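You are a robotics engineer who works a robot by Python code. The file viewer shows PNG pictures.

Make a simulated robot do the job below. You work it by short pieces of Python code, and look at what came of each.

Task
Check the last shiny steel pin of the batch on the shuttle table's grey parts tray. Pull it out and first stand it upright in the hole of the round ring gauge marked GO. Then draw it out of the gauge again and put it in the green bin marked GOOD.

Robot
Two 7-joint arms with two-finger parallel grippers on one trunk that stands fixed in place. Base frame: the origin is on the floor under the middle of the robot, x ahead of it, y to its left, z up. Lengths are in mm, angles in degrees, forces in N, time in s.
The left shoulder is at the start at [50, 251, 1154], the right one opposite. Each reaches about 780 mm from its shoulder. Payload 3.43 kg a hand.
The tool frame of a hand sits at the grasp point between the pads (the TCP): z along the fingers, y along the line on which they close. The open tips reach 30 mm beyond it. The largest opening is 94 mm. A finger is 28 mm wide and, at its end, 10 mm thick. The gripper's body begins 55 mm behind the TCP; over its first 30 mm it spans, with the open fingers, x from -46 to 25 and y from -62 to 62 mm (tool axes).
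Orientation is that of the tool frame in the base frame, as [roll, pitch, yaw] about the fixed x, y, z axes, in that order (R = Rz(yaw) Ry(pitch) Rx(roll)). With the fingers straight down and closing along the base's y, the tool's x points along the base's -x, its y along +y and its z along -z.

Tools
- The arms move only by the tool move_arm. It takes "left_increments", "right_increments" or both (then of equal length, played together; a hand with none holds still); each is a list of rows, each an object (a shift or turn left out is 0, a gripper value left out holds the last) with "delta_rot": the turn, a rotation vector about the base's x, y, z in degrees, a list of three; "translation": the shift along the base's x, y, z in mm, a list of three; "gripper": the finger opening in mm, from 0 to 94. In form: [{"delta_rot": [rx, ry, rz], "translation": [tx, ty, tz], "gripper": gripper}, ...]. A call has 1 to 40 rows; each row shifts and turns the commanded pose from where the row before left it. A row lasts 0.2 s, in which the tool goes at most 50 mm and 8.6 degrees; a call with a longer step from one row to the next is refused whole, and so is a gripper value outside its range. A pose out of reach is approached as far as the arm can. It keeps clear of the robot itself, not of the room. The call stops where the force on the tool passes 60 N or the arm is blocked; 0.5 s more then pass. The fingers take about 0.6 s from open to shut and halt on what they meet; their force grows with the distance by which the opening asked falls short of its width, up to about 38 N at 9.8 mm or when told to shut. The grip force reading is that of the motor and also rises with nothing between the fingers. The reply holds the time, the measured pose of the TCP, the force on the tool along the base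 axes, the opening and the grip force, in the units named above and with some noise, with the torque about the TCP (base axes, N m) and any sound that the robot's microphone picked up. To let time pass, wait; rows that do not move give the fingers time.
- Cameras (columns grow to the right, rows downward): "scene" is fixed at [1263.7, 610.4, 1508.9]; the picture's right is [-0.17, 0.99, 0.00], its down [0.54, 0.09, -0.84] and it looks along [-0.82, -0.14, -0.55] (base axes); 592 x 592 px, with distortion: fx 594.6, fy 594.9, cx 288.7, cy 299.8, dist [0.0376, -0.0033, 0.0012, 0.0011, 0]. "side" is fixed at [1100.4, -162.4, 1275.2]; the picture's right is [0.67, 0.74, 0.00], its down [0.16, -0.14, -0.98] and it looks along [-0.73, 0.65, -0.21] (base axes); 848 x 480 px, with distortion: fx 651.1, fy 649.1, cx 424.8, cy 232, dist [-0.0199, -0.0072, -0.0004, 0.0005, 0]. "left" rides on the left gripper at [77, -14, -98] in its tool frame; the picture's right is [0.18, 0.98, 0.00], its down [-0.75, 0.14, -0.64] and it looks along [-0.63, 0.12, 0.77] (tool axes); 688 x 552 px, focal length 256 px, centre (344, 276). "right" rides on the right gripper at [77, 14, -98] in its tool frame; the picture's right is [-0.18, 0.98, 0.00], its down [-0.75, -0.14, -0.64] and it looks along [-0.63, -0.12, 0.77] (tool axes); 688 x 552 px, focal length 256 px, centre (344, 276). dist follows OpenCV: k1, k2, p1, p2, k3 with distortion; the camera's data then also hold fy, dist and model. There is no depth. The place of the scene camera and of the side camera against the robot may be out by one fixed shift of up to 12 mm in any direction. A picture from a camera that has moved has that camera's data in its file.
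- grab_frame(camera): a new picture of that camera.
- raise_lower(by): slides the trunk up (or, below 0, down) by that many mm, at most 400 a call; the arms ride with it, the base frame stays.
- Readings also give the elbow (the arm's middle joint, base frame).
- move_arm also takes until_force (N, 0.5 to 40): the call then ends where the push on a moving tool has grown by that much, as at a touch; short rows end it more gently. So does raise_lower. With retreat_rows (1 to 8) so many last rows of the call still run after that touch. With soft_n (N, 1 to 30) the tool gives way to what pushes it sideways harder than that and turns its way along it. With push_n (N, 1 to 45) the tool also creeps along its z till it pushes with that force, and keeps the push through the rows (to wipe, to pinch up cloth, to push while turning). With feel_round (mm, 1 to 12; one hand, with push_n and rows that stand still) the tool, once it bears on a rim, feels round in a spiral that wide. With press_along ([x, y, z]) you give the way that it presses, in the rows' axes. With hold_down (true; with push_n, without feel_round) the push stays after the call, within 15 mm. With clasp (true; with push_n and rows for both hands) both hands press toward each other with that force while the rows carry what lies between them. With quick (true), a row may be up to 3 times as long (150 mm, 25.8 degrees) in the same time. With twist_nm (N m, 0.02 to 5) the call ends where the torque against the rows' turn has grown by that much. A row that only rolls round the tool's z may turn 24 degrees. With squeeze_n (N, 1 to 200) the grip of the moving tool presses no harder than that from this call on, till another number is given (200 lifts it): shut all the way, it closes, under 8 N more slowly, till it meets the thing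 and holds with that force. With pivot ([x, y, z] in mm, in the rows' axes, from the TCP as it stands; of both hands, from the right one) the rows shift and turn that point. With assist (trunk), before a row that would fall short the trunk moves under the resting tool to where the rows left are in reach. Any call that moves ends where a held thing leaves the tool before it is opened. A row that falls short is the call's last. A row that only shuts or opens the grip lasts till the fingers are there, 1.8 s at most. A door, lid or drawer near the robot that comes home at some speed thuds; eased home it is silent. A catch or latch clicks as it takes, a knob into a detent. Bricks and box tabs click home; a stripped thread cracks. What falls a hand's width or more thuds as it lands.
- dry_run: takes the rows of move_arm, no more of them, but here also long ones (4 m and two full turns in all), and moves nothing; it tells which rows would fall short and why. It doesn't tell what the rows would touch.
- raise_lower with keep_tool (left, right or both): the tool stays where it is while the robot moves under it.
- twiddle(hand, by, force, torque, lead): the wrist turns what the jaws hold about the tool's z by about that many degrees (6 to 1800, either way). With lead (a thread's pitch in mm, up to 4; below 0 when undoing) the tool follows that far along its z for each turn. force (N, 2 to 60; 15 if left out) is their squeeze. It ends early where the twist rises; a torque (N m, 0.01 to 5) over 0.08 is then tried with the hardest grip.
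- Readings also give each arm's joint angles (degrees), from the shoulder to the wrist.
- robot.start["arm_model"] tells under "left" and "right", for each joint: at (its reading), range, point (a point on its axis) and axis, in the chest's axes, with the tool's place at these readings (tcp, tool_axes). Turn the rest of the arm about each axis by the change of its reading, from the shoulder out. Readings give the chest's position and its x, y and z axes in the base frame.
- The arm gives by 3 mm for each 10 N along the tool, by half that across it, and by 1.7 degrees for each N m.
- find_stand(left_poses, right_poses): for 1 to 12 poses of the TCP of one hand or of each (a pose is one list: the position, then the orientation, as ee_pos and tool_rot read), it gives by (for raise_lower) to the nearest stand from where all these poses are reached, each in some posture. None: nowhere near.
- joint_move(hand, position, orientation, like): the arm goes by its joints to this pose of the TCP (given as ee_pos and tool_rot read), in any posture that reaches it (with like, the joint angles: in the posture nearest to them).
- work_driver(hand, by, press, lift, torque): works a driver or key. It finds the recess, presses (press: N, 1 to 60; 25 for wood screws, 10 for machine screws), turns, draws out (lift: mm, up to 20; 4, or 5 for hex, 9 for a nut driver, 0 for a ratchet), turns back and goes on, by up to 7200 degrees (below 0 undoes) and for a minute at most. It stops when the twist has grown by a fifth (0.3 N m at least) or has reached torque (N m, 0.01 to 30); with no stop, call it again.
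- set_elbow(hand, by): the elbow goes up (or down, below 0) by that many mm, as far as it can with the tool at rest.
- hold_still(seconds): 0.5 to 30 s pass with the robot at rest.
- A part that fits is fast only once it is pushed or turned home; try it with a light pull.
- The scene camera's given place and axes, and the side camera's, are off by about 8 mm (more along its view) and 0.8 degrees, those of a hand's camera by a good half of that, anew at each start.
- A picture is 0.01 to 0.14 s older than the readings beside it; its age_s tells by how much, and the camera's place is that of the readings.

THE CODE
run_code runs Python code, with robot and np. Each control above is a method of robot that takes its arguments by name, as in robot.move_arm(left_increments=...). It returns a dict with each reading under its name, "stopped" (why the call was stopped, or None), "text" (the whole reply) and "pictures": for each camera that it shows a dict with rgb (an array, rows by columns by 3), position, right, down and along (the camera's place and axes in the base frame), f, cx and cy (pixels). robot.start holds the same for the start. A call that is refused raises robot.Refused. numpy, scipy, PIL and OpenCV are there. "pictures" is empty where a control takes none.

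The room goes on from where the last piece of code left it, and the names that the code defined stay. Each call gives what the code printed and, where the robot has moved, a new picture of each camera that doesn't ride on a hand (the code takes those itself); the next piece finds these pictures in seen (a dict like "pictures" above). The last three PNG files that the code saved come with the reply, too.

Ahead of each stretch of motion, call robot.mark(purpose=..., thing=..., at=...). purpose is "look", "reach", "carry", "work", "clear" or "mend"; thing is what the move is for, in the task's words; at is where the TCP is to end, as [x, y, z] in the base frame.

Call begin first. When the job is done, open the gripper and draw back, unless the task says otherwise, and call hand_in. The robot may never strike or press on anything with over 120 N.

Request:
begin()

```text
The code runs in /workdir/runs/start0.
clock: 0.0
left_ee_pos: [260.9, 384.0, 1194.2]
left_tool_rot: [-179.9, 0.1, 180.0]
left_contact_force: [-0.4, -0.5, 1.2]
left_wrist_torque: [0.03, 0.0, 0.0]
left_grip_width: 94.2
left_grip_force: 0.1
left_joint angles: [22.0, 120.8, 9.7, 117.5, 132.1, -103.0, 29.1]
left_elbow: [9.5, 505.4, 1305.3]
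right_ee_pos: [338.8, 36.1, 1182.5]
right_tool_rot: [179.9, 0.0, 179.9]
right_contact_force: [-0.3, 0.4, 0.1]
right_wrist_torque: [-0.01, 0.01, 0.0]
right_grip_width: 94.1
right_grip_force: 0.1
right_joint angles: [112.9, 0.6, -73.0, 83.8, -67.9, 108.2, -89.7]
right_elbow: [320.9, -234.9, 1273.3]
trunk travel left (down, up): [-369.0, 62.0]
chest position: [0.4, 0.4, 1154.4]
chest axes: [[1.0, 0.0, 0.0], [0.0, 1.0, 0.0], [0.0, 0.0, 1.0]]
at 0 s; pictures: scene, side
```

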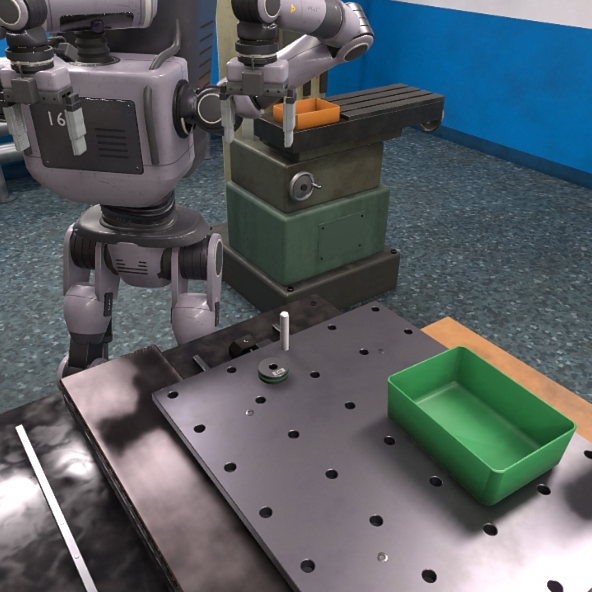

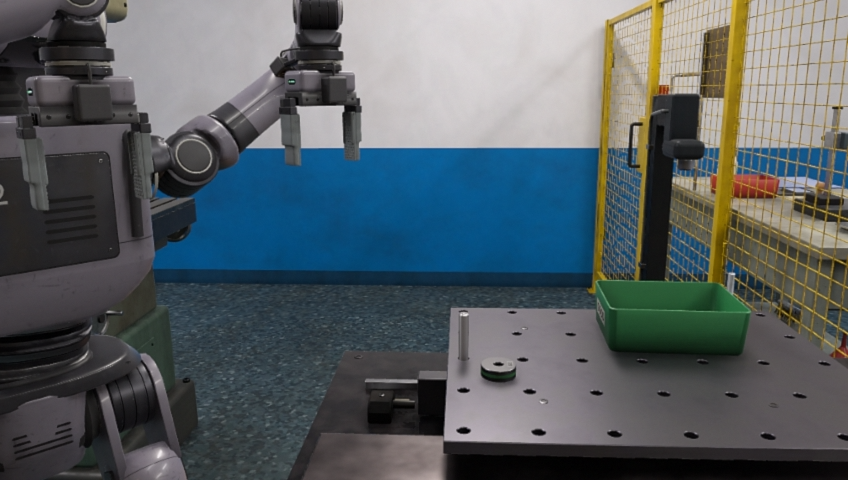

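```python
from PIL import Image
import cv2
print(robot.start.keys())
P=robot.start['pictures']
for k,v in P.items():
    print(k,{a:(b if a!='rgb' else b.shape) for a,b in v.items()})
def crop(p,box,s,name):
    im=Image.fromarray(p['rgb'] if isinstance(p,dict) else p).crop(box)
    im=im.resize((int(im.width*s),int(im.height*s)),Image.BICUBIC); im.save(name)
crop(P['scene'],(220,290,340,410),8,'a.png')
crop(P['side'],(430,290,550,410),8,'b.png')
r=robot.grab_frame(camera='left')
print(r['text'])
L0=r['pictures']['left']
print({a:(b if a!='rgb' else b.shape) for a,b in L0.items()})
Image.fromarray(L0['rgb']).save('c.png')
print(robot.start['arm_model'])
```

```text
dict_keys(['stopped', 'text', 'clock', 'left_ee_pos', 'left_tool_rot', 'left_contact_force', 'left_wrist_torque', 'left_grip_width', 'left_grip_force', 'left_joint angles', 'left_elbow', 'right_ee_pos', 'right_tool_rot', 'right_contact_force', 'right_wrist_torque', 'right_grip_width', 'right_grip_force', 'right_joint angles', 'right_elbow', 'trunk travel left (down, up)', 'chest position', 'chest axes', 'pictures', 'arm_model'])
scene {'position': array([1263.7,  610.4, 1508.9]), 'right': array([-0.1701,  0.9854,  0.    ]), 'down': array([ 0.5396,  0.0931, -0.8367]), 'along': array([-0.8245, -0.1423, -0.5476]), 'f': 594.6, 'cx': 288.7, 'cy': 299.8, 'fy': 594.9, 'dist': array([ 0.0376, -0.0033,  0.0012,  0.0011,  0.    ]), 'model': 'radial', 'age_s': 0.061, 'rgb': (592, 592, 3)}
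right {'position': array([ 263.6,   50.2, 1279.4]), 'right': array([0.1858, 0.9826, 0.0016]), 'down': array([ 0.753 , -0.1434,  0.6422]), 'along': array([ 0.6313, -0.1181, -0.7665]), 'f': 255.7, 'cx': 344.0, 'cy': 276.0, 'age_s': 0.033, 'rgb': (552, 688, 3)}
left {'position': array([ 184. ,  368.9, 1292.7]), 'right': array([-0.1837,  0.983 , -0.0034]), 'down': array([0.7518, 0.1426, 0.6438]), 'along': array([ 0.6333,  0.1157, -0.7652]), 'f': 255.7, 'cx': 344.0, 'cy': 276.0, 'age_s': 0.041, 'rgb': (552, 688, 3)}
side {'position': array([1100.4, -162.4, 1275.2]), 'right': array([0.667, 0.745, 0.   ]), 'down': array([ 0.1559, -0.1395, -0.9779]), 'along': array([-0.7286,  0.6523, -0.2092]), 'f': 651.1, 'cx': 424.8, 'cy': 232.0, 'fy': 649.1, 'dist': array([-0.0199, -0.0072, -0.0004,  0.0005,  0.    ]), 'model': 'radial', 'age_s': 0.101, 'rgb': (480, 848, 3)}
taken
{'position': array([ 184. ,  368.9, 1292.7]), 'right': array([-0.1837,  0.983 , -0.0034]), 'down': array([0.7518, 0.1426, 0.6438]), 'along': array([ 0.6333,  0.1157, -0.7652]), 'f': 255.7, 'cx': 344.0, 'cy': 276.0, 'age_s': 0.041, 'rgb': (552, 688, 3)}
{'left': {'at': [21.98, 120.77, 9.71, 117.48, 132.14, -103.0, 29.1], 'range': [[-66.0, 170.0], [-23.0, 147.0], [-147.0, 147.0], [2.0, 144.0], [-164.0, 164.0], [-115.0, 115.0], [-172.0, 172.0]], 'point': [[50.0, 186.7, 0.0], [50.0, 251.1, 0.0], [32.9, 327.9, 42.4], [10.2, 505.1, 151.2], [93.2, 476.0, 185.3], [259.9, 383.3, 229.9], [260.0, 383.2, 174.9]], 'axis': [[0.0, -1.0, 0.0], [0.9273, 0.0, 0.3743], [0.1915, -0.8593, -0.4744], [0.4734, 0.5042, -0.7222], [-0.8511, 0.4731, -0.2276], [-0.4859, -0.874, 0.0003], [-0.0022, 0.0016, 1.0]], 'slides': [False, False, False, False, False, False, False], 'tcp': [260.3, 383.0, 39.9], 'tool_axes': [[-1.0, -0.0005, -0.0022], [-0.0005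, 1.0, -0.0016], [0.0022, -0.0016, -1.0]]}, 'right': {'at': [112.88, 0.64, -73.03, 83.82, -67.92, 108.19, -89.69], 'range': [[-66.0, 170.0], [-23.0, 147.0], [-147.0, 147.0], [2.0, 144.0], [-164.0, 164.0], [-115.0, 115.0], [-172.0, 172.0]], 'point': [[50.0, -186.7, 0.0], [50.0, -251.1, 0.0], [132.2, -252.1, 34.7], [322.1, -235.3, 121.2], [340.3, -150.1, 157.2], [339.5, 35.9, 218.6], [339.5, 35.9, 163.6]], 'axis': [[0.0, -1.0, 0.0], [0.3889, 0.0, -0.9213], [0.9212, -0.0112, 0.3888], [-0.3749, -0.2919, 0.8799], [-0.0038, 0.9496, 0.3134], [-1.0, -0.004, -0.0002], [0.0002, 0.0014, -1.0]], 'slides': [False, False, False, False, False, False, False], 'tcp': [339.6, 36.1, 28.6], 'tool_axes': [[-1.0, 0.0015, -0.0002], [0.0015, 1.0, 0.0014], [0.0002, 0.0014, -1.0]]}}
at 0 s; pictures: a.png, b.png, c.png
```

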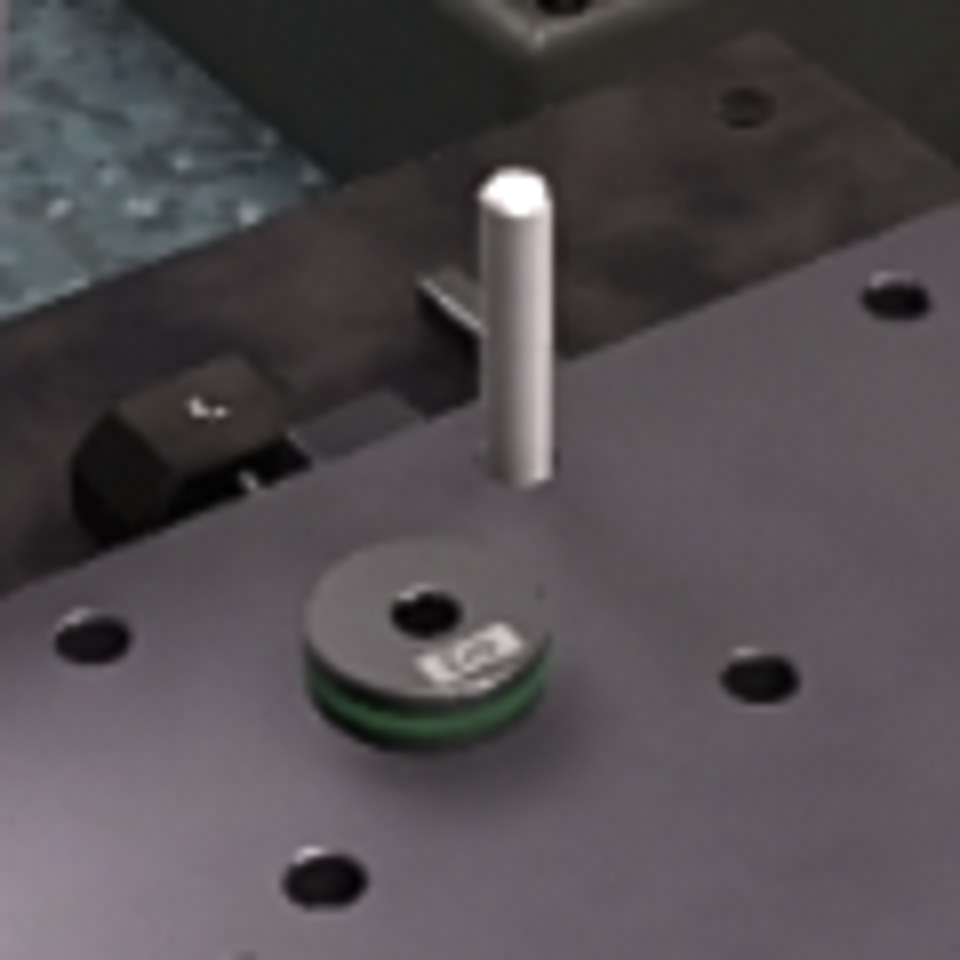

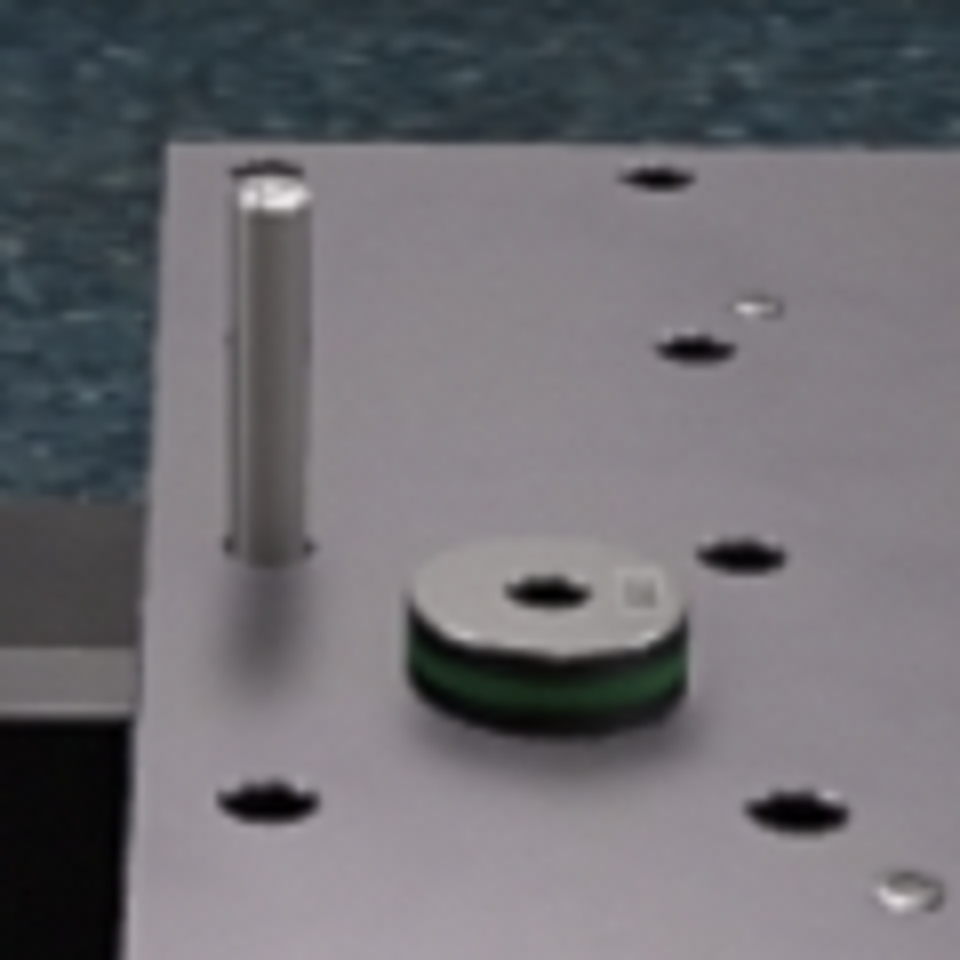

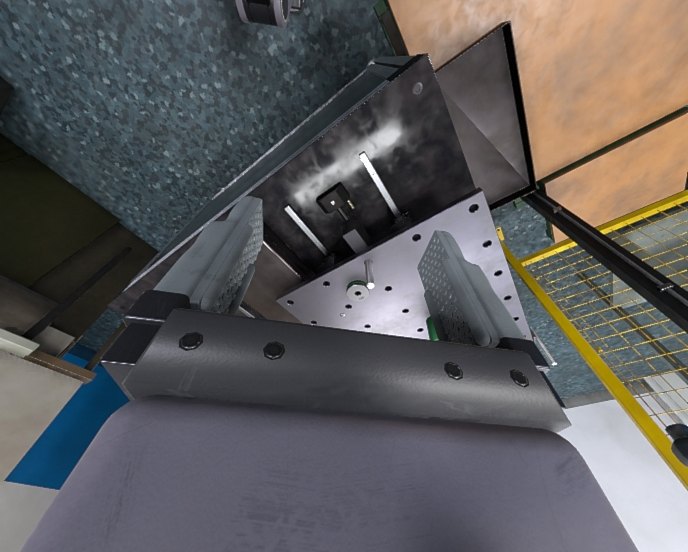

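```python
from scipy.spatial.transform import Rotation as Rot
from scipy.optimize import least_squares
def Kof(p): return np.array([[p['f'],0,p['cx']],[0,p.get('fy',p['f']),p['cy']],[0,0,1.]])
def ray(p,uv):
    d=np.array(p.get('dist',np.zeros(5)),float)
    x,y=cv2.undistortPoints(np.array([[uv]],float),Kof(p),d)[0,0]
    v=x*p['right']+y*p['down']+p['along']; return np.array(p['position'],float),v/np.linalg.norm(v)
def proj(p,X):
    X=np.atleast_2d(X).astype(float)-p['position']
    c=np.stack([X@p['right'],X@p['down'],X@p['along']],1)
    d=np.array(p.get('dist',np.zeros(5)),float)
    return cv2.projectPoints(c,np.zeros(3),np.zeros(3),Kof(p),d)[0][:,0]
def tri(obs):
    A=np.zeros((3,3));b=np.zeros(3);rs=[ray(p,uv) for p,uv in obs]
    for o,v in rs:
        M=np.eye(3)-np.outer(v,v);A+=M;b+=M@o
    X=np.linalg.solve(A,b)
    return X,[round(float(np.linalg.norm(np.cross(X-o,v))),1) for o,v in rs]
def onz(p,uv,z):
    o,v=ray(p,uv); return o+v*(z-o[2])/v[2]
S,D=P['scene'],P['side']
np.set_printoptions(precision=1,suppress=True)
cs=lambda x,y:(220+x/8-.5,290+y/8-.5)
cd=lambda x,y:(430+x/8-.5,290+y/8-.5)
print('pin top',tri([(S,cs(516,190)),(D,cd(273,192))]))
print('pin base',tri([(S,cs(521,467)),(D,cd(268,548))]))
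print('gauge',tri([(S,cs(426,613)),(D,cd(548,592))]))
print('hole1',tri([(S,cs(760,677)),(D,cd(742,556))]))
print('hole2',tri([(S,cs(324,880)),(D,cd(797,812))]))
print('hole3',tri([(S,cs(93,638)),(D,cd(268,802))]))
for n,a,b in [('bin',(388,378),(607,310)),('bin',(463,346),(596,282)),('bin',(576,426),(720,283)),('bin',(495,473),(750,313))]:
    print(n,tri([(S,a),(D,b)]))
crop(L0,(320,235,420,335),9,'a.png')
crop(S,(370,320,592,530),4,'b.png')
crop(D,(570,250,790,380),4,'c.png')
```

```text
pin top (array([481.4, 467.5, 965.4]), [2.5, 2.5])
pin base (array([481.4, 468.4, 896.2]), [3.6, 3.6])
gauge (array([553.4, 462.4, 913.5]), [2.8, 2.8])
hole1 (array([542.5, 527.3, 897.8]), [3.0, 3.0])
hole2 (array([614.3, 454.7, 897.5]), [2.7, 2.7])
hole3 (array([554. , 394.6, 897.4]), [2.3, 2.3])
bin (array([607.2, 638.5, 962.3]), [3.9, 3.9])
bin (array([516. , 746.5, 963.6]), [3.7, 3.7])
bin (array([668.4, 870. , 971. ]), [3.6, 3.6])
bin (array([759.7, 764. , 967.9]), [3.8, 3.8])
at 0 s; pictures: a.png, b.png, c.png
```

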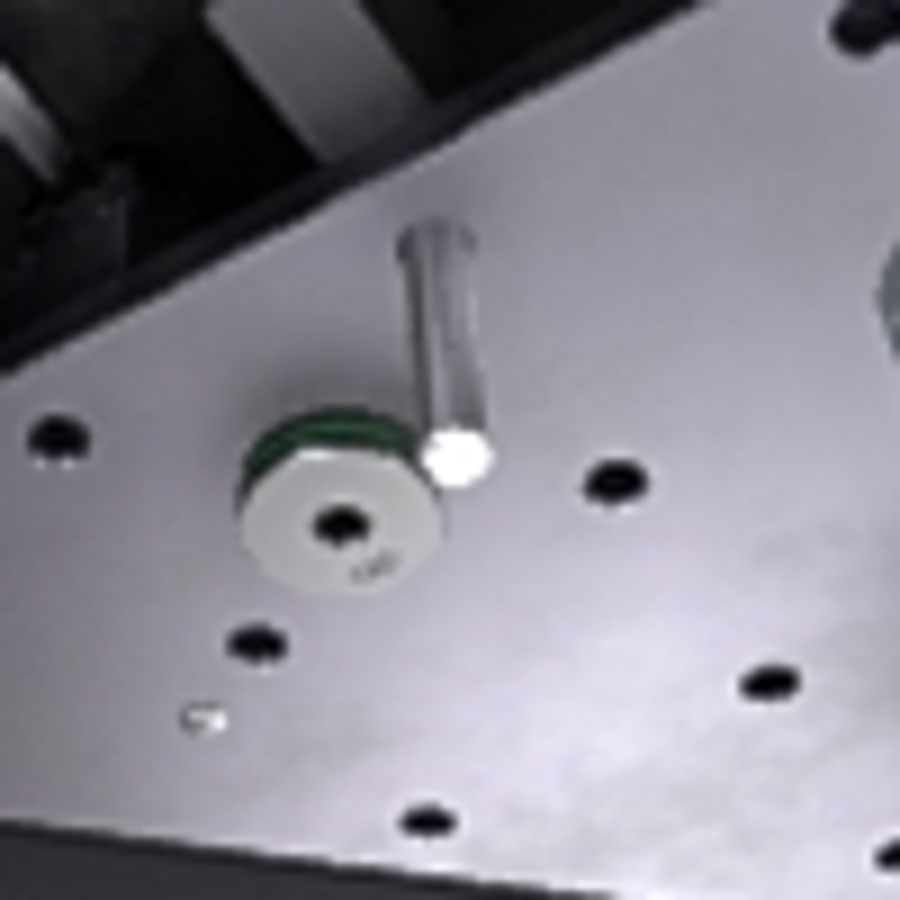

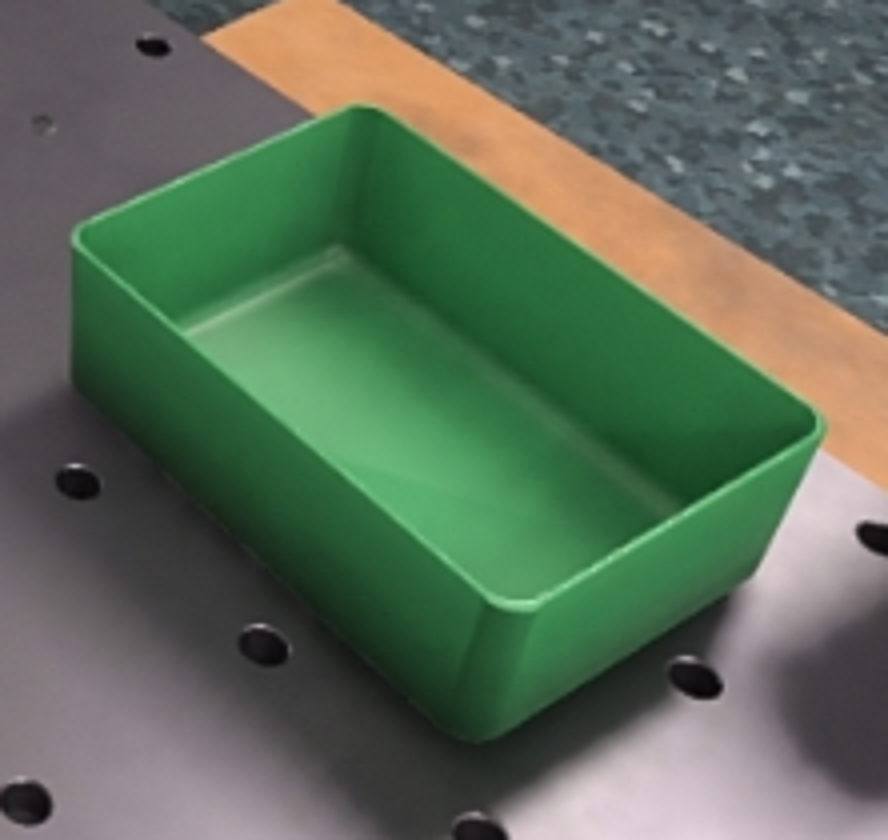

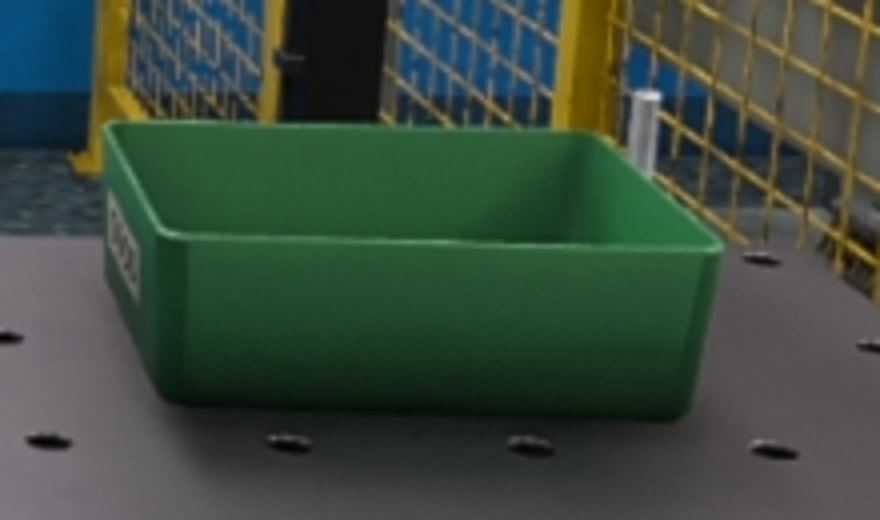

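```python
print(onz(D,(731,273.5),967),onz(D,(760,314.5),899))
R0=P['right']
print(proj(L0,onz(D,(731,273.5),967)),proj(R0,onz(D,(731,273.5),967)),proj(S,onz(D,(731,273.5),967)))
crop(R0,(0,0,688,552),1.5,'a.png')
crop(L0,(470,260,590,400),7,'b.png')
crop(D,(690,240,848,400),6,'c.png')
```

```text
[643.3 964.8 967. ] [691.5 985.5 899. ]
[[555.  368.6]] [[1011.5  244.4]] [[651.6 421.1]]
at 0 s; pictures: a.png, b.png, c.png
```

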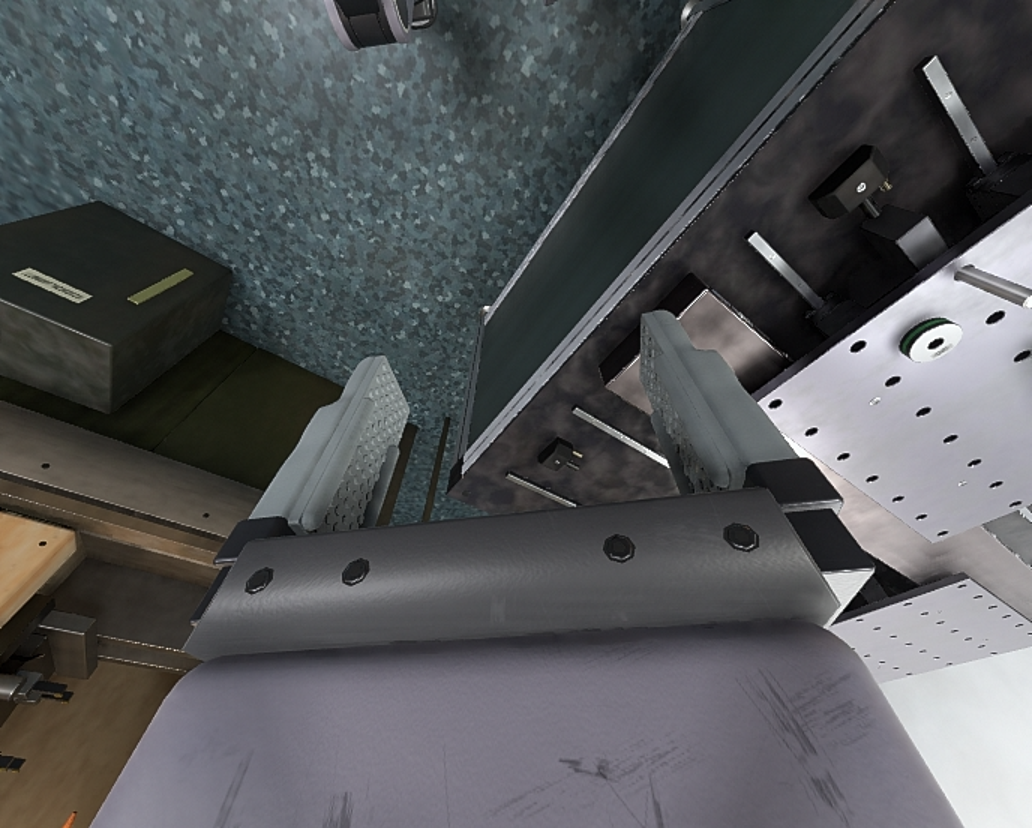

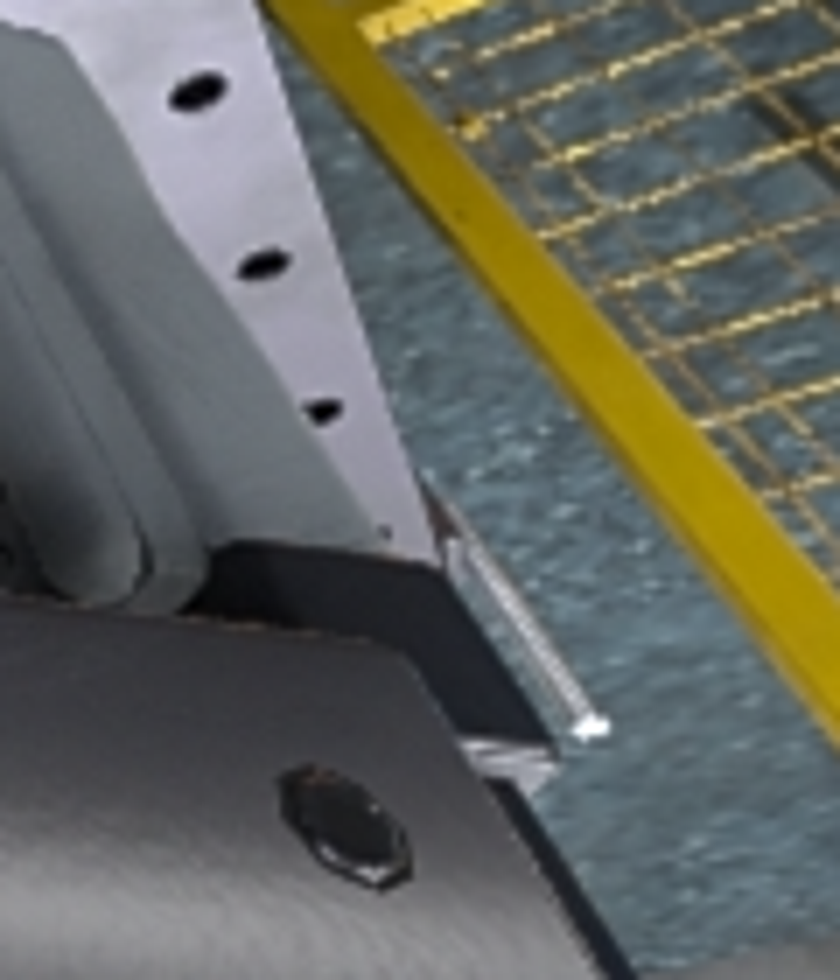

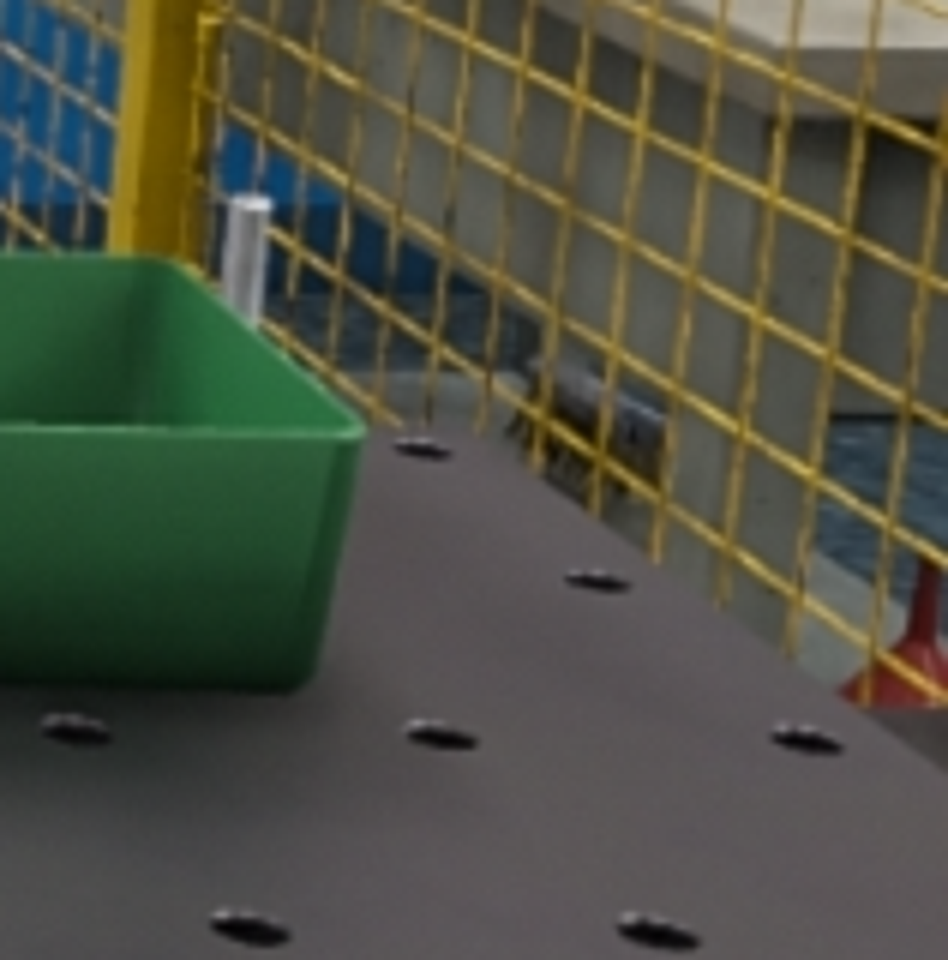

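```python
print('far rod top',tri([(D,(690+250/6-.5,240+203/6-.5)),(L0,(470+590/7-.5,260+725/7-.5))]))
cl=lambda x,y:(320+x/9-.5,235+y/9-.5)
print('pin top',tri([(S,cs(516,190)),(D,cd(273,192)),(L0,cl(457,457))]))
print('pin base',tri([(S,cs(521,467)),(D,cd(268,548)),(L0,cl(437,243))]))
print('gauge',tri([(S,cs(426,613)),(D,cd(548,592)),(L0,cl(342,524))]))
print('gauge hands',tri([(R0,(936/1.5-.5,343.5/1.5-.5)),(L0,cl(342,524))]))
print('hole1 hands',tri([(R0,(995/1.5-.5,317/1.5-.5)),(L0,cl(616,481))]))
print('hole2 hands',tri([(R0,(893/1.5-.5,381/1.5-.5)),(L0,cl(257,643))]))
print('hole3 hands',tri([(R0,(857.5/1.5-.5,346/1.5-.5)),(L0,cl(59,438))]))
for uv in [(451,307),(445,446),(768,311)]: print(onz(D,uv,897))
for uv in [(153,394),(376,300)]: print(onz(S,uv,897))
```

```text
far rod top (array([639.9, 968.4, 960.4]), [6.0, 6.0])
pin top (array([475. , 469.1, 961.1]), [3.5, 4.9, 3.3])
pin base (array([474.8, 469.9, 891.4]), [4.5, 5.5, 3.2])
gauge (array([546.8, 464.1, 908.1]), [3.9, 5.5, 3.8])
gauge hands (array([554.5, 466. , 901.5]), [4.8, 4.8])
hole1 hands (array([543.5, 532.4, 884.5]), [4.7, 4.7])
hole2 hands (array([615.3, 457.6, 885.4]), [5.0, 5.0])
hole3 hands (array([555. , 397.4, 884.2]), [4.5, 4.5])
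[297.9 619.5 897. ]
[634.2 284.6 897. ]
[ 691.4 1021.6  897. ]
[632.9 293.5 897. ]
[315.2 612.9 897. ]
at 0 s; pictures: none, as the robot has not moved
```

```python
def Rof(rpy): return Rot.from_euler('xyz',rpy,degrees=True)
Rdown=Rof([180,0,180])
def Rtool(yaw,tilt=0,az=None):
    az=yaw if az is None else az
    ax=np.array([np.sin(np.radians(az)),-np.cos(np.radians(az)),0])
    return Rot.from_rotvec(ax*np.radians(tilt))*Rot.from_euler('z',yaw,degrees=True)*Rdown
print(Rtool(40,48).as_matrix().round(2).tolist())
def row(p0,R0_,p1,R1_,g=None):
    d={'translation':[float(x) for x in np.array(p1)-np.array(p0)],'delta_rot':[float(x) for x in (R1_*R0_.inv()).as_rotvec(degrees=True)]}
    if g is not None: d['gripper']=float(g)
    return d
p0=np.array(robot.start['left_ee_pos']);Rs=Rof(robot.start['left_tool_rot'])
u=np.array([np.cos(np.radians(40.6)),np.sin(np.radians(40.6)),0]);sh=np.array([50,251,0.])
for yaw in (30,40):
  for t,rr in ((45,710),(48,718),(50,725),(55,735)):
    way=[(p0,Rs),([478,469,1020],Rtool(yaw)),([478,469,955],Rtool(yaw)),([478,469,1005],Rtool(yaw)),([550,464,1005],Rtool(yaw)),([550,464,970],Rtool(yaw)),([550,464,1030],Rtool(yaw)),(sh+u*(rr-5)+[0,0,1040],Rtool(40,t)),(sh+u*rr+[0,0,960],Rtool(40,t))]
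    rows=[row(*way[i],*way[i+1]) for i in range(len(way)-1)]
    print(yaw,t,rr,robot.dry_run(left_increments=rows)['text'])
```

```text
[[-0.51, -0.64, 0.57], [-0.43, 0.77, 0.48], [-0.74, 0.0, -0.67]]
30 45 710 left hand would fall short: row 8 (row 8: joint 1 at its end (1 is at the shoulder); short by 60.0 mm and 0.0 degrees; another posture of the arm reaches the last pose; with assist the robot looks for a place from which the rows are in reach)
30 48 718 left hand would fall short: row 8 (row 8: joint 1 at its end (1 is at the shoulder); short by 68.0 mm and 0.0 degrees; another posture of the arm reaches the last pose; with assist the robot looks for a place from which the rows are in reach)
30 50 725 left hand would fall short: row 8 (row 8: joint 1 at its end (1 is at the shoulder); short by 80.0 mm and 0.0 degrees; another posture of the arm reaches the last pose; with assist the robot looks for a place from which the rows are in reach)
30 55 735 left hand would fall short: row 7, 8 (row 7: joint 1 at its end (1 is at the shoulder); short by 9.0 mm and 2.0 degrees; another posture of the arm reaches the last pose; with assist the robot looks for a place from which the rows are in reach)
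40 45 710 left hand would fall short: row 8 (row 8: joint 1 at its end (1 is at the shoulder); short by 60.0 mm and 0.0 degrees; another posture of the arm reaches the last pose; with assist the robot looks for a place from which the rows are in reach)
40 48 718 left hand would fall short: row 8 (row 8: joint 1 at its end (1 is at the shoulder); short by 69.0 mm and 0.0 degrees; another posture of the arm reaches the last pose; with assist the robot looks for a place from which the rows are in reach)
40 50 725 left hand would fall short: row 8 (row 8: joint 1 at its end (1 is at the shoulder); short by 80.0 mm and 0.0 degrees; another posture of the arm reaches the last pose; with assist the robot looks for a place from which the rows are in reach)
40 55 735 left hand would fall short: row 7, 8 (row 7: joint 1 at its end (1 is at the shoulder); short by 10.0 mm and 2.0 degrees; another posture of the arm reaches the last pose; with assist the robot looks for a place from which the rows are in reach)
at 0 s; pictures: scene, side
```

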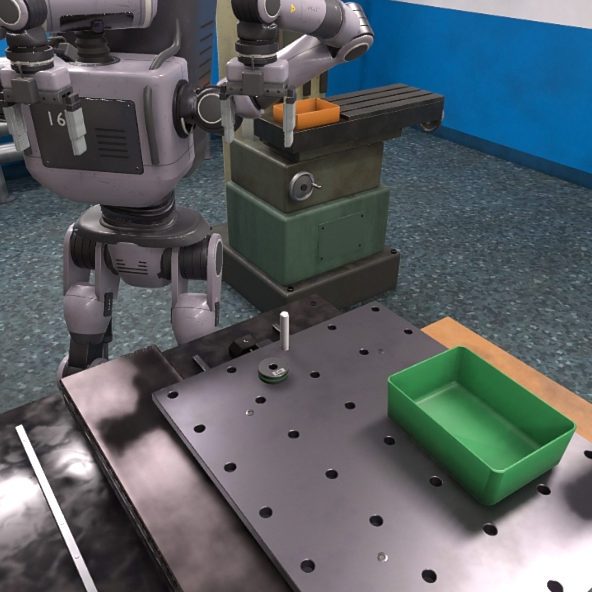

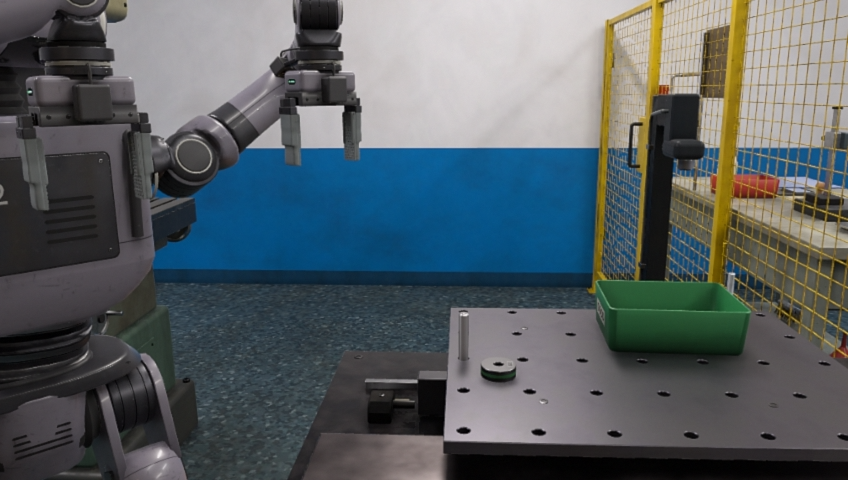

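```python
AM=robot.start['arm_model']['left'];chest=np.array(robot.start['chest position'])
q0=np.array(AM['at']);rng=np.array(AM['range'])
def fk(q,pts=False):
    R=np.eye(3);t=np.zeros(3);Ps=[]
    for i in range(7):
        a=np.array(AM['axis'][i]);a/=np.linalg.norm(a);p=np.array(AM['point'][i])
        Ps.append(R@p+t+chest)
        Ri=Rot.from_rotvec(a*np.radians(q[i]-q0[i])).as_matrix()
        t=t+R@(p-Ri@p);R=R@Ri
    out=(R@np.array(AM['tcp'])+t+chest,Rot.from_matrix(R@np.array(AM['tool_axes']).T))
    return out+(np.array(Ps),) if pts else out
def ik(p,Rt,qi,w=0.02):
    def f(q):
        a,b=fk(q);return np.r_[a-p,(b*Rt.inv()).as_rotvec(degrees=True)*4,w*(q-qi)]
    s=least_squares(f,np.clip(qi,rng[:,0]+2,rng[:,1]-2),bounds=(rng[:,0]+1,rng[:,1]-1))
    return s.x,np.linalg.norm(s.fun[:6])
rs=np.random.RandomState(0)
pre=np.array([478,469,1020.])
sols=[]
for k in range(60):
    qi=np.array([rs.uniform(30,160),rs.uniform(20,85),rs.uniform(-140,140),70,rs.uniform(40,160),-100,rs.uniform(-60,60)])
    q,e=ik(pre,Rtool(35),qi)
    if e<1: sols.append(q)
sols.sort(key=lambda q:q[0])
for q in sols[::2]:
    path=[fk(q0+(q-q0)*s) for s in np.linspace(0,1,21)]
    d=(pre-p0)/np.linalg.norm(pre-p0)
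    dev=max(np.linalg.norm(np.cross(a-p0,d)) for a,b in path)
    tl=max(np.degrees(np.arccos(-b.as_matrix()[2,2])) for a,b in path)
    print(q,'elbow',fk(q,True)[2][3],'dev',round(dev),'tilt',round(tl),'minz',round(min(a[2] for a,b in path)))
```

```text
[  66.1   57.5  -41.    77.1   69.8 -114.    44.8] elbow [ 212.7  495.6 1099.1] dev 78 tilt 12 minz 1020
[  66.1   57.5  -41.    77.1   69.8 -114.    44.8] elbow [ 212.7  495.5 1099.1] dev 78 tilt 12 minz 1020
[  66.1   57.5  -41.    77.1   69.8 -114.    44.8] elbow [ 212.7  495.6 1099.1] dev 78 tilt 12 minz 1020
[  66.2   57.5  -41.    77.1   69.8 -114.    44.8] elbow [ 212.7  495.6 1099.1] dev 78 tilt 12 minz 1020
[  66.2   57.5  -41.    77.1   69.8 -114.    44.8] elbow [ 212.7  495.5 1099.1] dev 78 tilt 12 minz 1020
[  66.2   57.5  -41.    77.1   69.8 -114.    44.8] elbow [ 212.7  495.6 1099.1] dev 78 tilt 12 minz 1020
[  66.2   57.5  -41.    77.1   69.8 -114.    44.8] elbow [ 212.7  495.6 1099.1] dev 78 tilt 12 minz 1020
[  66.2   57.5  -41.    77.1   69.8 -114.    44.8] elbow [ 212.7  495.6 1099.1] dev 78 tilt 12 minz 1020
[  66.2   57.5  -41.    77.1   69.8 -114.    44.8] elbow [ 212.7  495.5 1099.1] dev 78 tilt 12 minz 1020
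[  66.2   57.5  -41.    77.1   69.8 -114.    44.8] elbow [ 212.7  495.5 1099.1] dev 78 tilt 12 minz 1020
[  66.2   57.5  -41.    77.1   69.8 -114.    44.8] elbow [ 212.7  495.5 1099.1] dev 78 tilt 12 minz 1020
[  66.2   57.5  -41.    77.1   69.8 -114.    44.8] elbow [ 212.7  495.5 1099.2] dev 78 tilt 12 minz 1020
[  76.2   61.9  -58.2   77.1   78.9 -107.4   46.7] elbow [ 203.8  505.9 1127.5] dev 72 tilt 14 minz 1020
[  81.8   63.2  -67.    77.1   82.7 -104.4   47.2] elbow [ 200.6  508.8 1140.7] dev 70 tilt 15 minz 1020
[  85.2   63.8  -72.1   77.1   84.8 -102.8   47.4] elbow [ 199.   510.  1148.1] dev 68 tilt 16 minz 1020
[  88.9   64.2  -77.6   77.1   87.  -101.    47.5] elbow [ 197.5  511.  1155.9] dev 67 tilt 17 minz 1019
[  89.5   64.3  -78.5   77.1   87.3 -100.8   47.6] elbow [ 197.3  511.1 1157.1] dev 66 tilt 17 minz 1019
[ 97.2  64.6 -89.7  77.1  91.5 -97.3  47.6] elbow [ 194.9  511.8 1172.8] dev 63 tilt 19 minz 1017
[100.9  64.5 -95.   77.1  93.5 -95.7  47.5] elbow [ 194.   511.6 1180.2] dev 61 tilt 21 minz 1016
[103.8  64.4 -99.4  77.1  95.1 -94.4  47.4] elbow [ 193.4  511.3 1186.3] dev 60 tilt 21 minz 1014
[ 107.9   64.  -105.3   77.1   97.4  -92.5   47.2] elbow [ 192.7  510.5 1194.7] dev 57 tilt 23 minz 1012
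[ 110.1   63.7 -108.7   77.1   98.7  -91.5   47.1] elbow [ 192.4  509.9 1199.7] dev 56 tilt 24 minz 1011
[ 118.1   62.  -120.9   77.1  103.7  -87.4   46.3] elbow [ 191.8  506.3 1218.2] dev 51 tilt 27 minz 1006
at 0 s; pictures: none, as the robot has not moved
```

```python
qa,e=ik(pre,Rtool(35),np.array([88,64,-77,77,87,-101,47.]))
for s in np.linspace(0,1,11):
    a,b=fk(q0+(qa-q0)*s);print(round(s,1),a,(b.as_matrix()[:,2]*100))
q=qa
for p,Rt in [([478,469,955],Rtool(35)),([550,464,1005],Rtool(35)),([550,464,970],Rtool(35)),([550,464,1030],Rtool(35)),(sh+u*713+[0,0,1040],Rtool(40,48)),(sh+u*718+[0,0,960],Rtool(40,48)),(sh+u*725+[0,0,960],Rtool(40,50)),(sh+u*725+[0,0,960],Rtool(40,55))]:
    q,e=ik(np.array(p,float),Rt,q);print(np.array(p),q,round(e,1),fk(q,True)[2][3])
def pose(p,Rt): return [float(x) for x in list(p)+list(Rt.as_euler('xyz',degrees=True))]
print(robot.find_stand(left_poses=[pose(pre,Rtool(35)),pose([550,464,970],Rtool(35)),pose(sh+u*718+[0,0,960],Rtool(40,50))])['text'])
```

```text
0.0 [ 260.7  383.4 1194.3] [   0.2   -0.2 -100. ]
0.1 [ 274.5  415.8 1184.6] [  5.8  -8.3 -99.5]
0.2 [ 289.4  444.  1167.9] [  9.8 -15.2 -98.4]
0.3 [ 306.5  466.1 1145.6] [ 12.1 -20.7 -97.1]
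0.4 [ 326.5  481.  1119.9] [ 12.7 -24.6 -96.1]
0.5 [ 349.2  488.5 1093.3] [ 11.8 -26.8 -95.6]
0.6 [ 374.1  489.6 1068.2] [  9.7 -26.9 -95.8]
0.7 [ 400.1  485.8 1046.6] [  6.8 -24.5 -96.7]
0.8 [ 426.5  479.6 1030.3] [  3.9 -19.4 -98. ]
0.9 [ 452.6  473.2 1021. ] [  1.4 -11.2 -99.4]
1.0 [ 478.  469. 1020.] [  -0.   -0. -100.]
[478 469 955] [ 81.3  65.  -79.3  78.2  85.8 -92.   47.7] 0.0 [ 192.8  513.  1136.3]
[ 550  464 1005] [ 89.9  48.1 -79.9  51.7  83.7 -97.9  38.2] 0.0 [ 263.7  459.9 1157.7]
[550 464 970] [ 86.   48.6 -80.2  52.5  83.8 -93.8  38.5] 0.0 [ 261.8  461.6 1143.2]
[ 550  464 1030] [  92.8   47.4  -79.7   50.4   83.5 -100.7   37.6] 0.0 [ 266.   457.1 1168.5]
[ 591.4  715.  1040. ] [ 88.6  57.5 -82.   34.4  67.2 -47.7  22.7] 0.0 [ 227.   491.9 1153. ]
[595.2 718.3 960. ] [ 78.5  52.8 -80.4  25.4  71.6 -37.6  20.3] 0.0 [ 242.9  476.5 1118.7]
[600.5 722.8 960. ] [ 78.2  50.4 -79.5  20.7  72.7 -34.6  17.4] 0.0 [ 251.7  468.2 1116.1]
[600.5 722.8 960. ] [ 76.   55.3 -81.9  30.9  63.5 -29.8  31.3] 0.0 [ 231.3  484.9 1112.3]
by: None
at 0 s; pictures: scene, side
```

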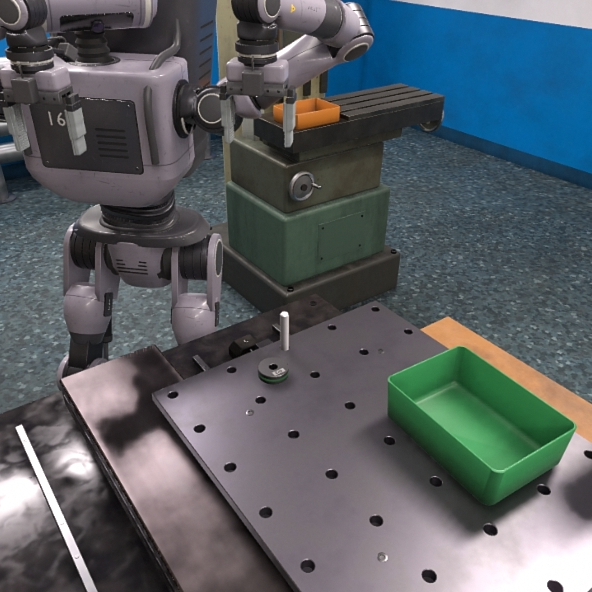

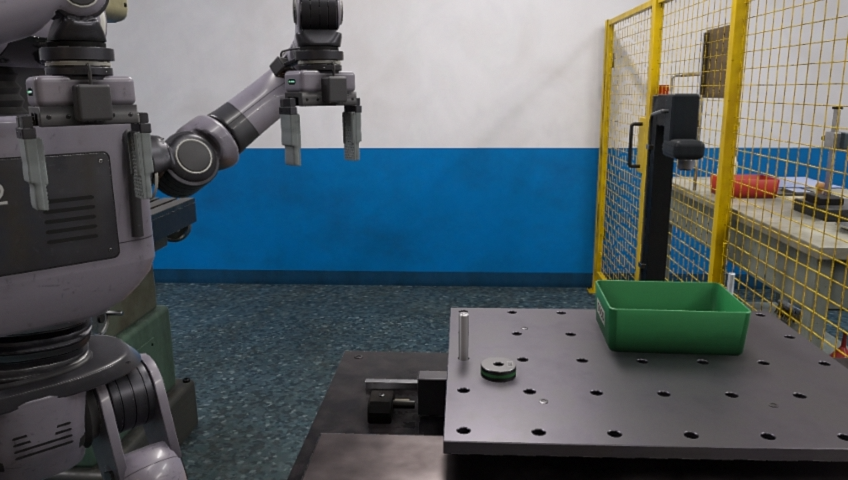

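```python
for p,Rt in [(pre,Rtool(35)),([550,464,970],Rtool(35)),(sh+u*718+[0,0,960],Rtool(40,50)),(sh+u*710+[0,0,960],Rtool(40,50)),(sh+u*700+[0,0,960],Rtool(40,50)),(sh+u*715+[0,0,960],Rtool(40,55)),(sh+u*715+[0,0,970],Rtool(40,60))]:
    print(np.array(p),robot.find_stand(left_poses=[pose(p,Rt)])['text'], '|', robot.dry_run(left_increments=[row(p0,Rs,p,Rt)])['text'])
```

```text
[ 478.  469. 1020.] by: 0.0 | every row is in reach
[550 464 970] by: 0.0 | every row is in reach
[595.2 718.3 960. ] by: None | left hand would fall short: row 1 (row 1: joint 1 at its end (1 is at the shoulder); short by 32.0 mm and 4.0 degrees; another posture of the arm reaches the last pose; with assist the robot looks for a place from which the rows are in reach)
[589.1 713.  960. ] by: None | left hand would fall short: row 1 (row 1: joint 1 at its end (1 is at the shoulder); short by 22.0 mm and 3.0 degrees; another posture of the arm reaches the last pose; with assist the robot looks for a place from which the rows are in reach)
[581.5 706.5 960. ] by: -100.0 | left hand would fall short: row 1 (row 1: joint 1 at its end (1 is at the shoulder); short by 15.0 mm and 2.0 degrees; another posture of the arm reaches the last pose; with assist the robot looks for a place from which the rows are in reach)
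[592.9 716.3 960. ] by: None | left hand would fall short: row 1 (row 1: joint 1 at its end (1 is at the shoulder); short by 23.0 mm and 3.0 degrees; another posture of the arm reaches the last pose; with assist the robot looks for a place from which the rows are in reach)
[592.9 716.3 970. ] by: -100.0 | left hand would fall short: row 1 (row 1: joint 1 at its end (1 is at the shoulder); short by 18.0 mm and 2.0 degrees; another posture of the arm reaches the last pose; with assist the robot looks for a place from which the rows are in reach)
at 0 s; pictures: scene, side
```

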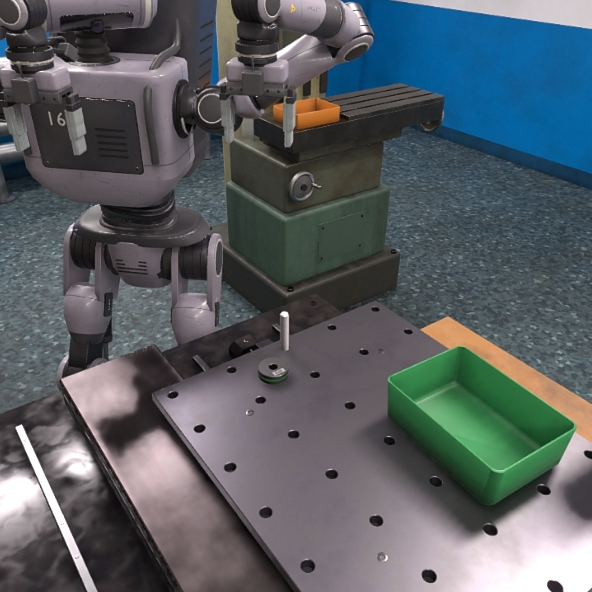

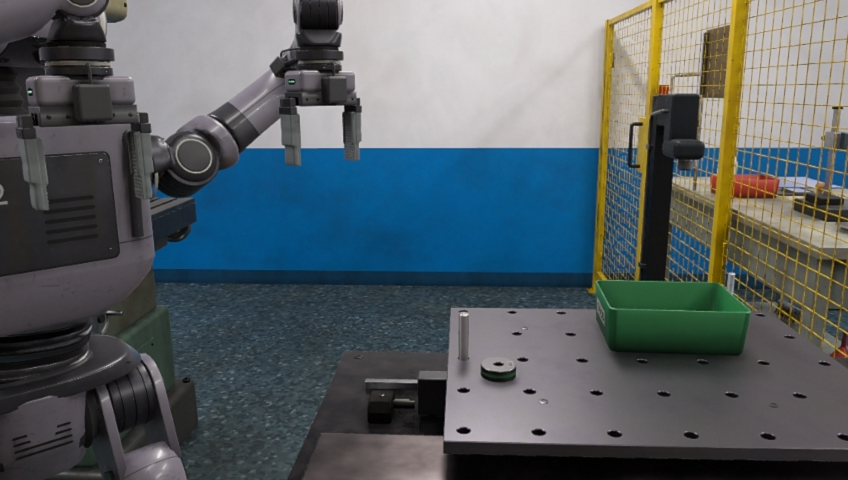

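```python
pre=np.array([477,469,1020.]);Rg=Rtool(40)
qa,e=ik(pre,Rg,qa)
robot.mark(purpose='reach',thing='steel pin on the parts tray',at=[477,469,958])
r=robot.joint_move(hand='left',position=[float(x) for x in pre],orientation=pose(pre,Rg)[3:],like=[float(x) for x in qa])
print(r['text'])
g=robot.grab_frame(camera='left');L1=g['pictures']['left'];r1=r
print(g.keys())
print({a:(np.array(b).tolist() if a!='rgb' else b.shape) for a,b in L1.items()})
crop(L1,(0,0,688,552),1.5,'a.png')
```

```text
clock: 2.9
left_ee_pos: [476.1, 469.0, 1020.1]
left_tool_rot: [180.0, -0.3, -140.2]
left_contact_force: [-0.7, 0.0, 1.0]
left_wrist_torque: [-0.06, 0.02, 0.0]
left_grip_width: 94.2
left_grip_force: 0.1
left_joint angles: [85.2, 63.5, -71.8, 76.8, 84.7, -103.2, 52.1]
left_elbow: [200.1, 508.5, 1146.4]
right_ee_pos: [338.8, 36.2, 1182.6]
right_tool_rot: [179.9, 0.0, 179.9]
right_contact_force: [1.1, -0.3, -0.9]
right_wrist_torque: [-0.01, -0.02, 0.01]
right_grip_width: 94.1
right_grip_force: 0.0
right_joint angles: [113.0, 0.6, -73.1, 83.7, -67.8, 108.2, -89.8]
right_elbow: [320.9, -234.9, 1273.3]
trunk travel left (down, up): [-369.0, 62.0]
chest position: [-0.1, -0.6, 1153.7]
chest axes: [[1.0, 0.0, 0.0], [0.0, 1.0, 0.0], [0.0, 0.0, 1.0]]
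dict_keys(['stopped', 'text', 'taken', 'pictures'])
{'position': [430.1, 408.8, 1118.1], 'right': [-0.7711, 0.6367, 0.0021], 'down': [0.4909, 0.5926, 0.6386], 'along': [0.4053, 0.4935, -0.7696], 'f': 255.7, 'cx': 344.0, 'cy': 276.0, 'age_s': 0.036, 'rgb': (552, 688, 3)}
at 3 s; pictures: scene, side, a.png
```

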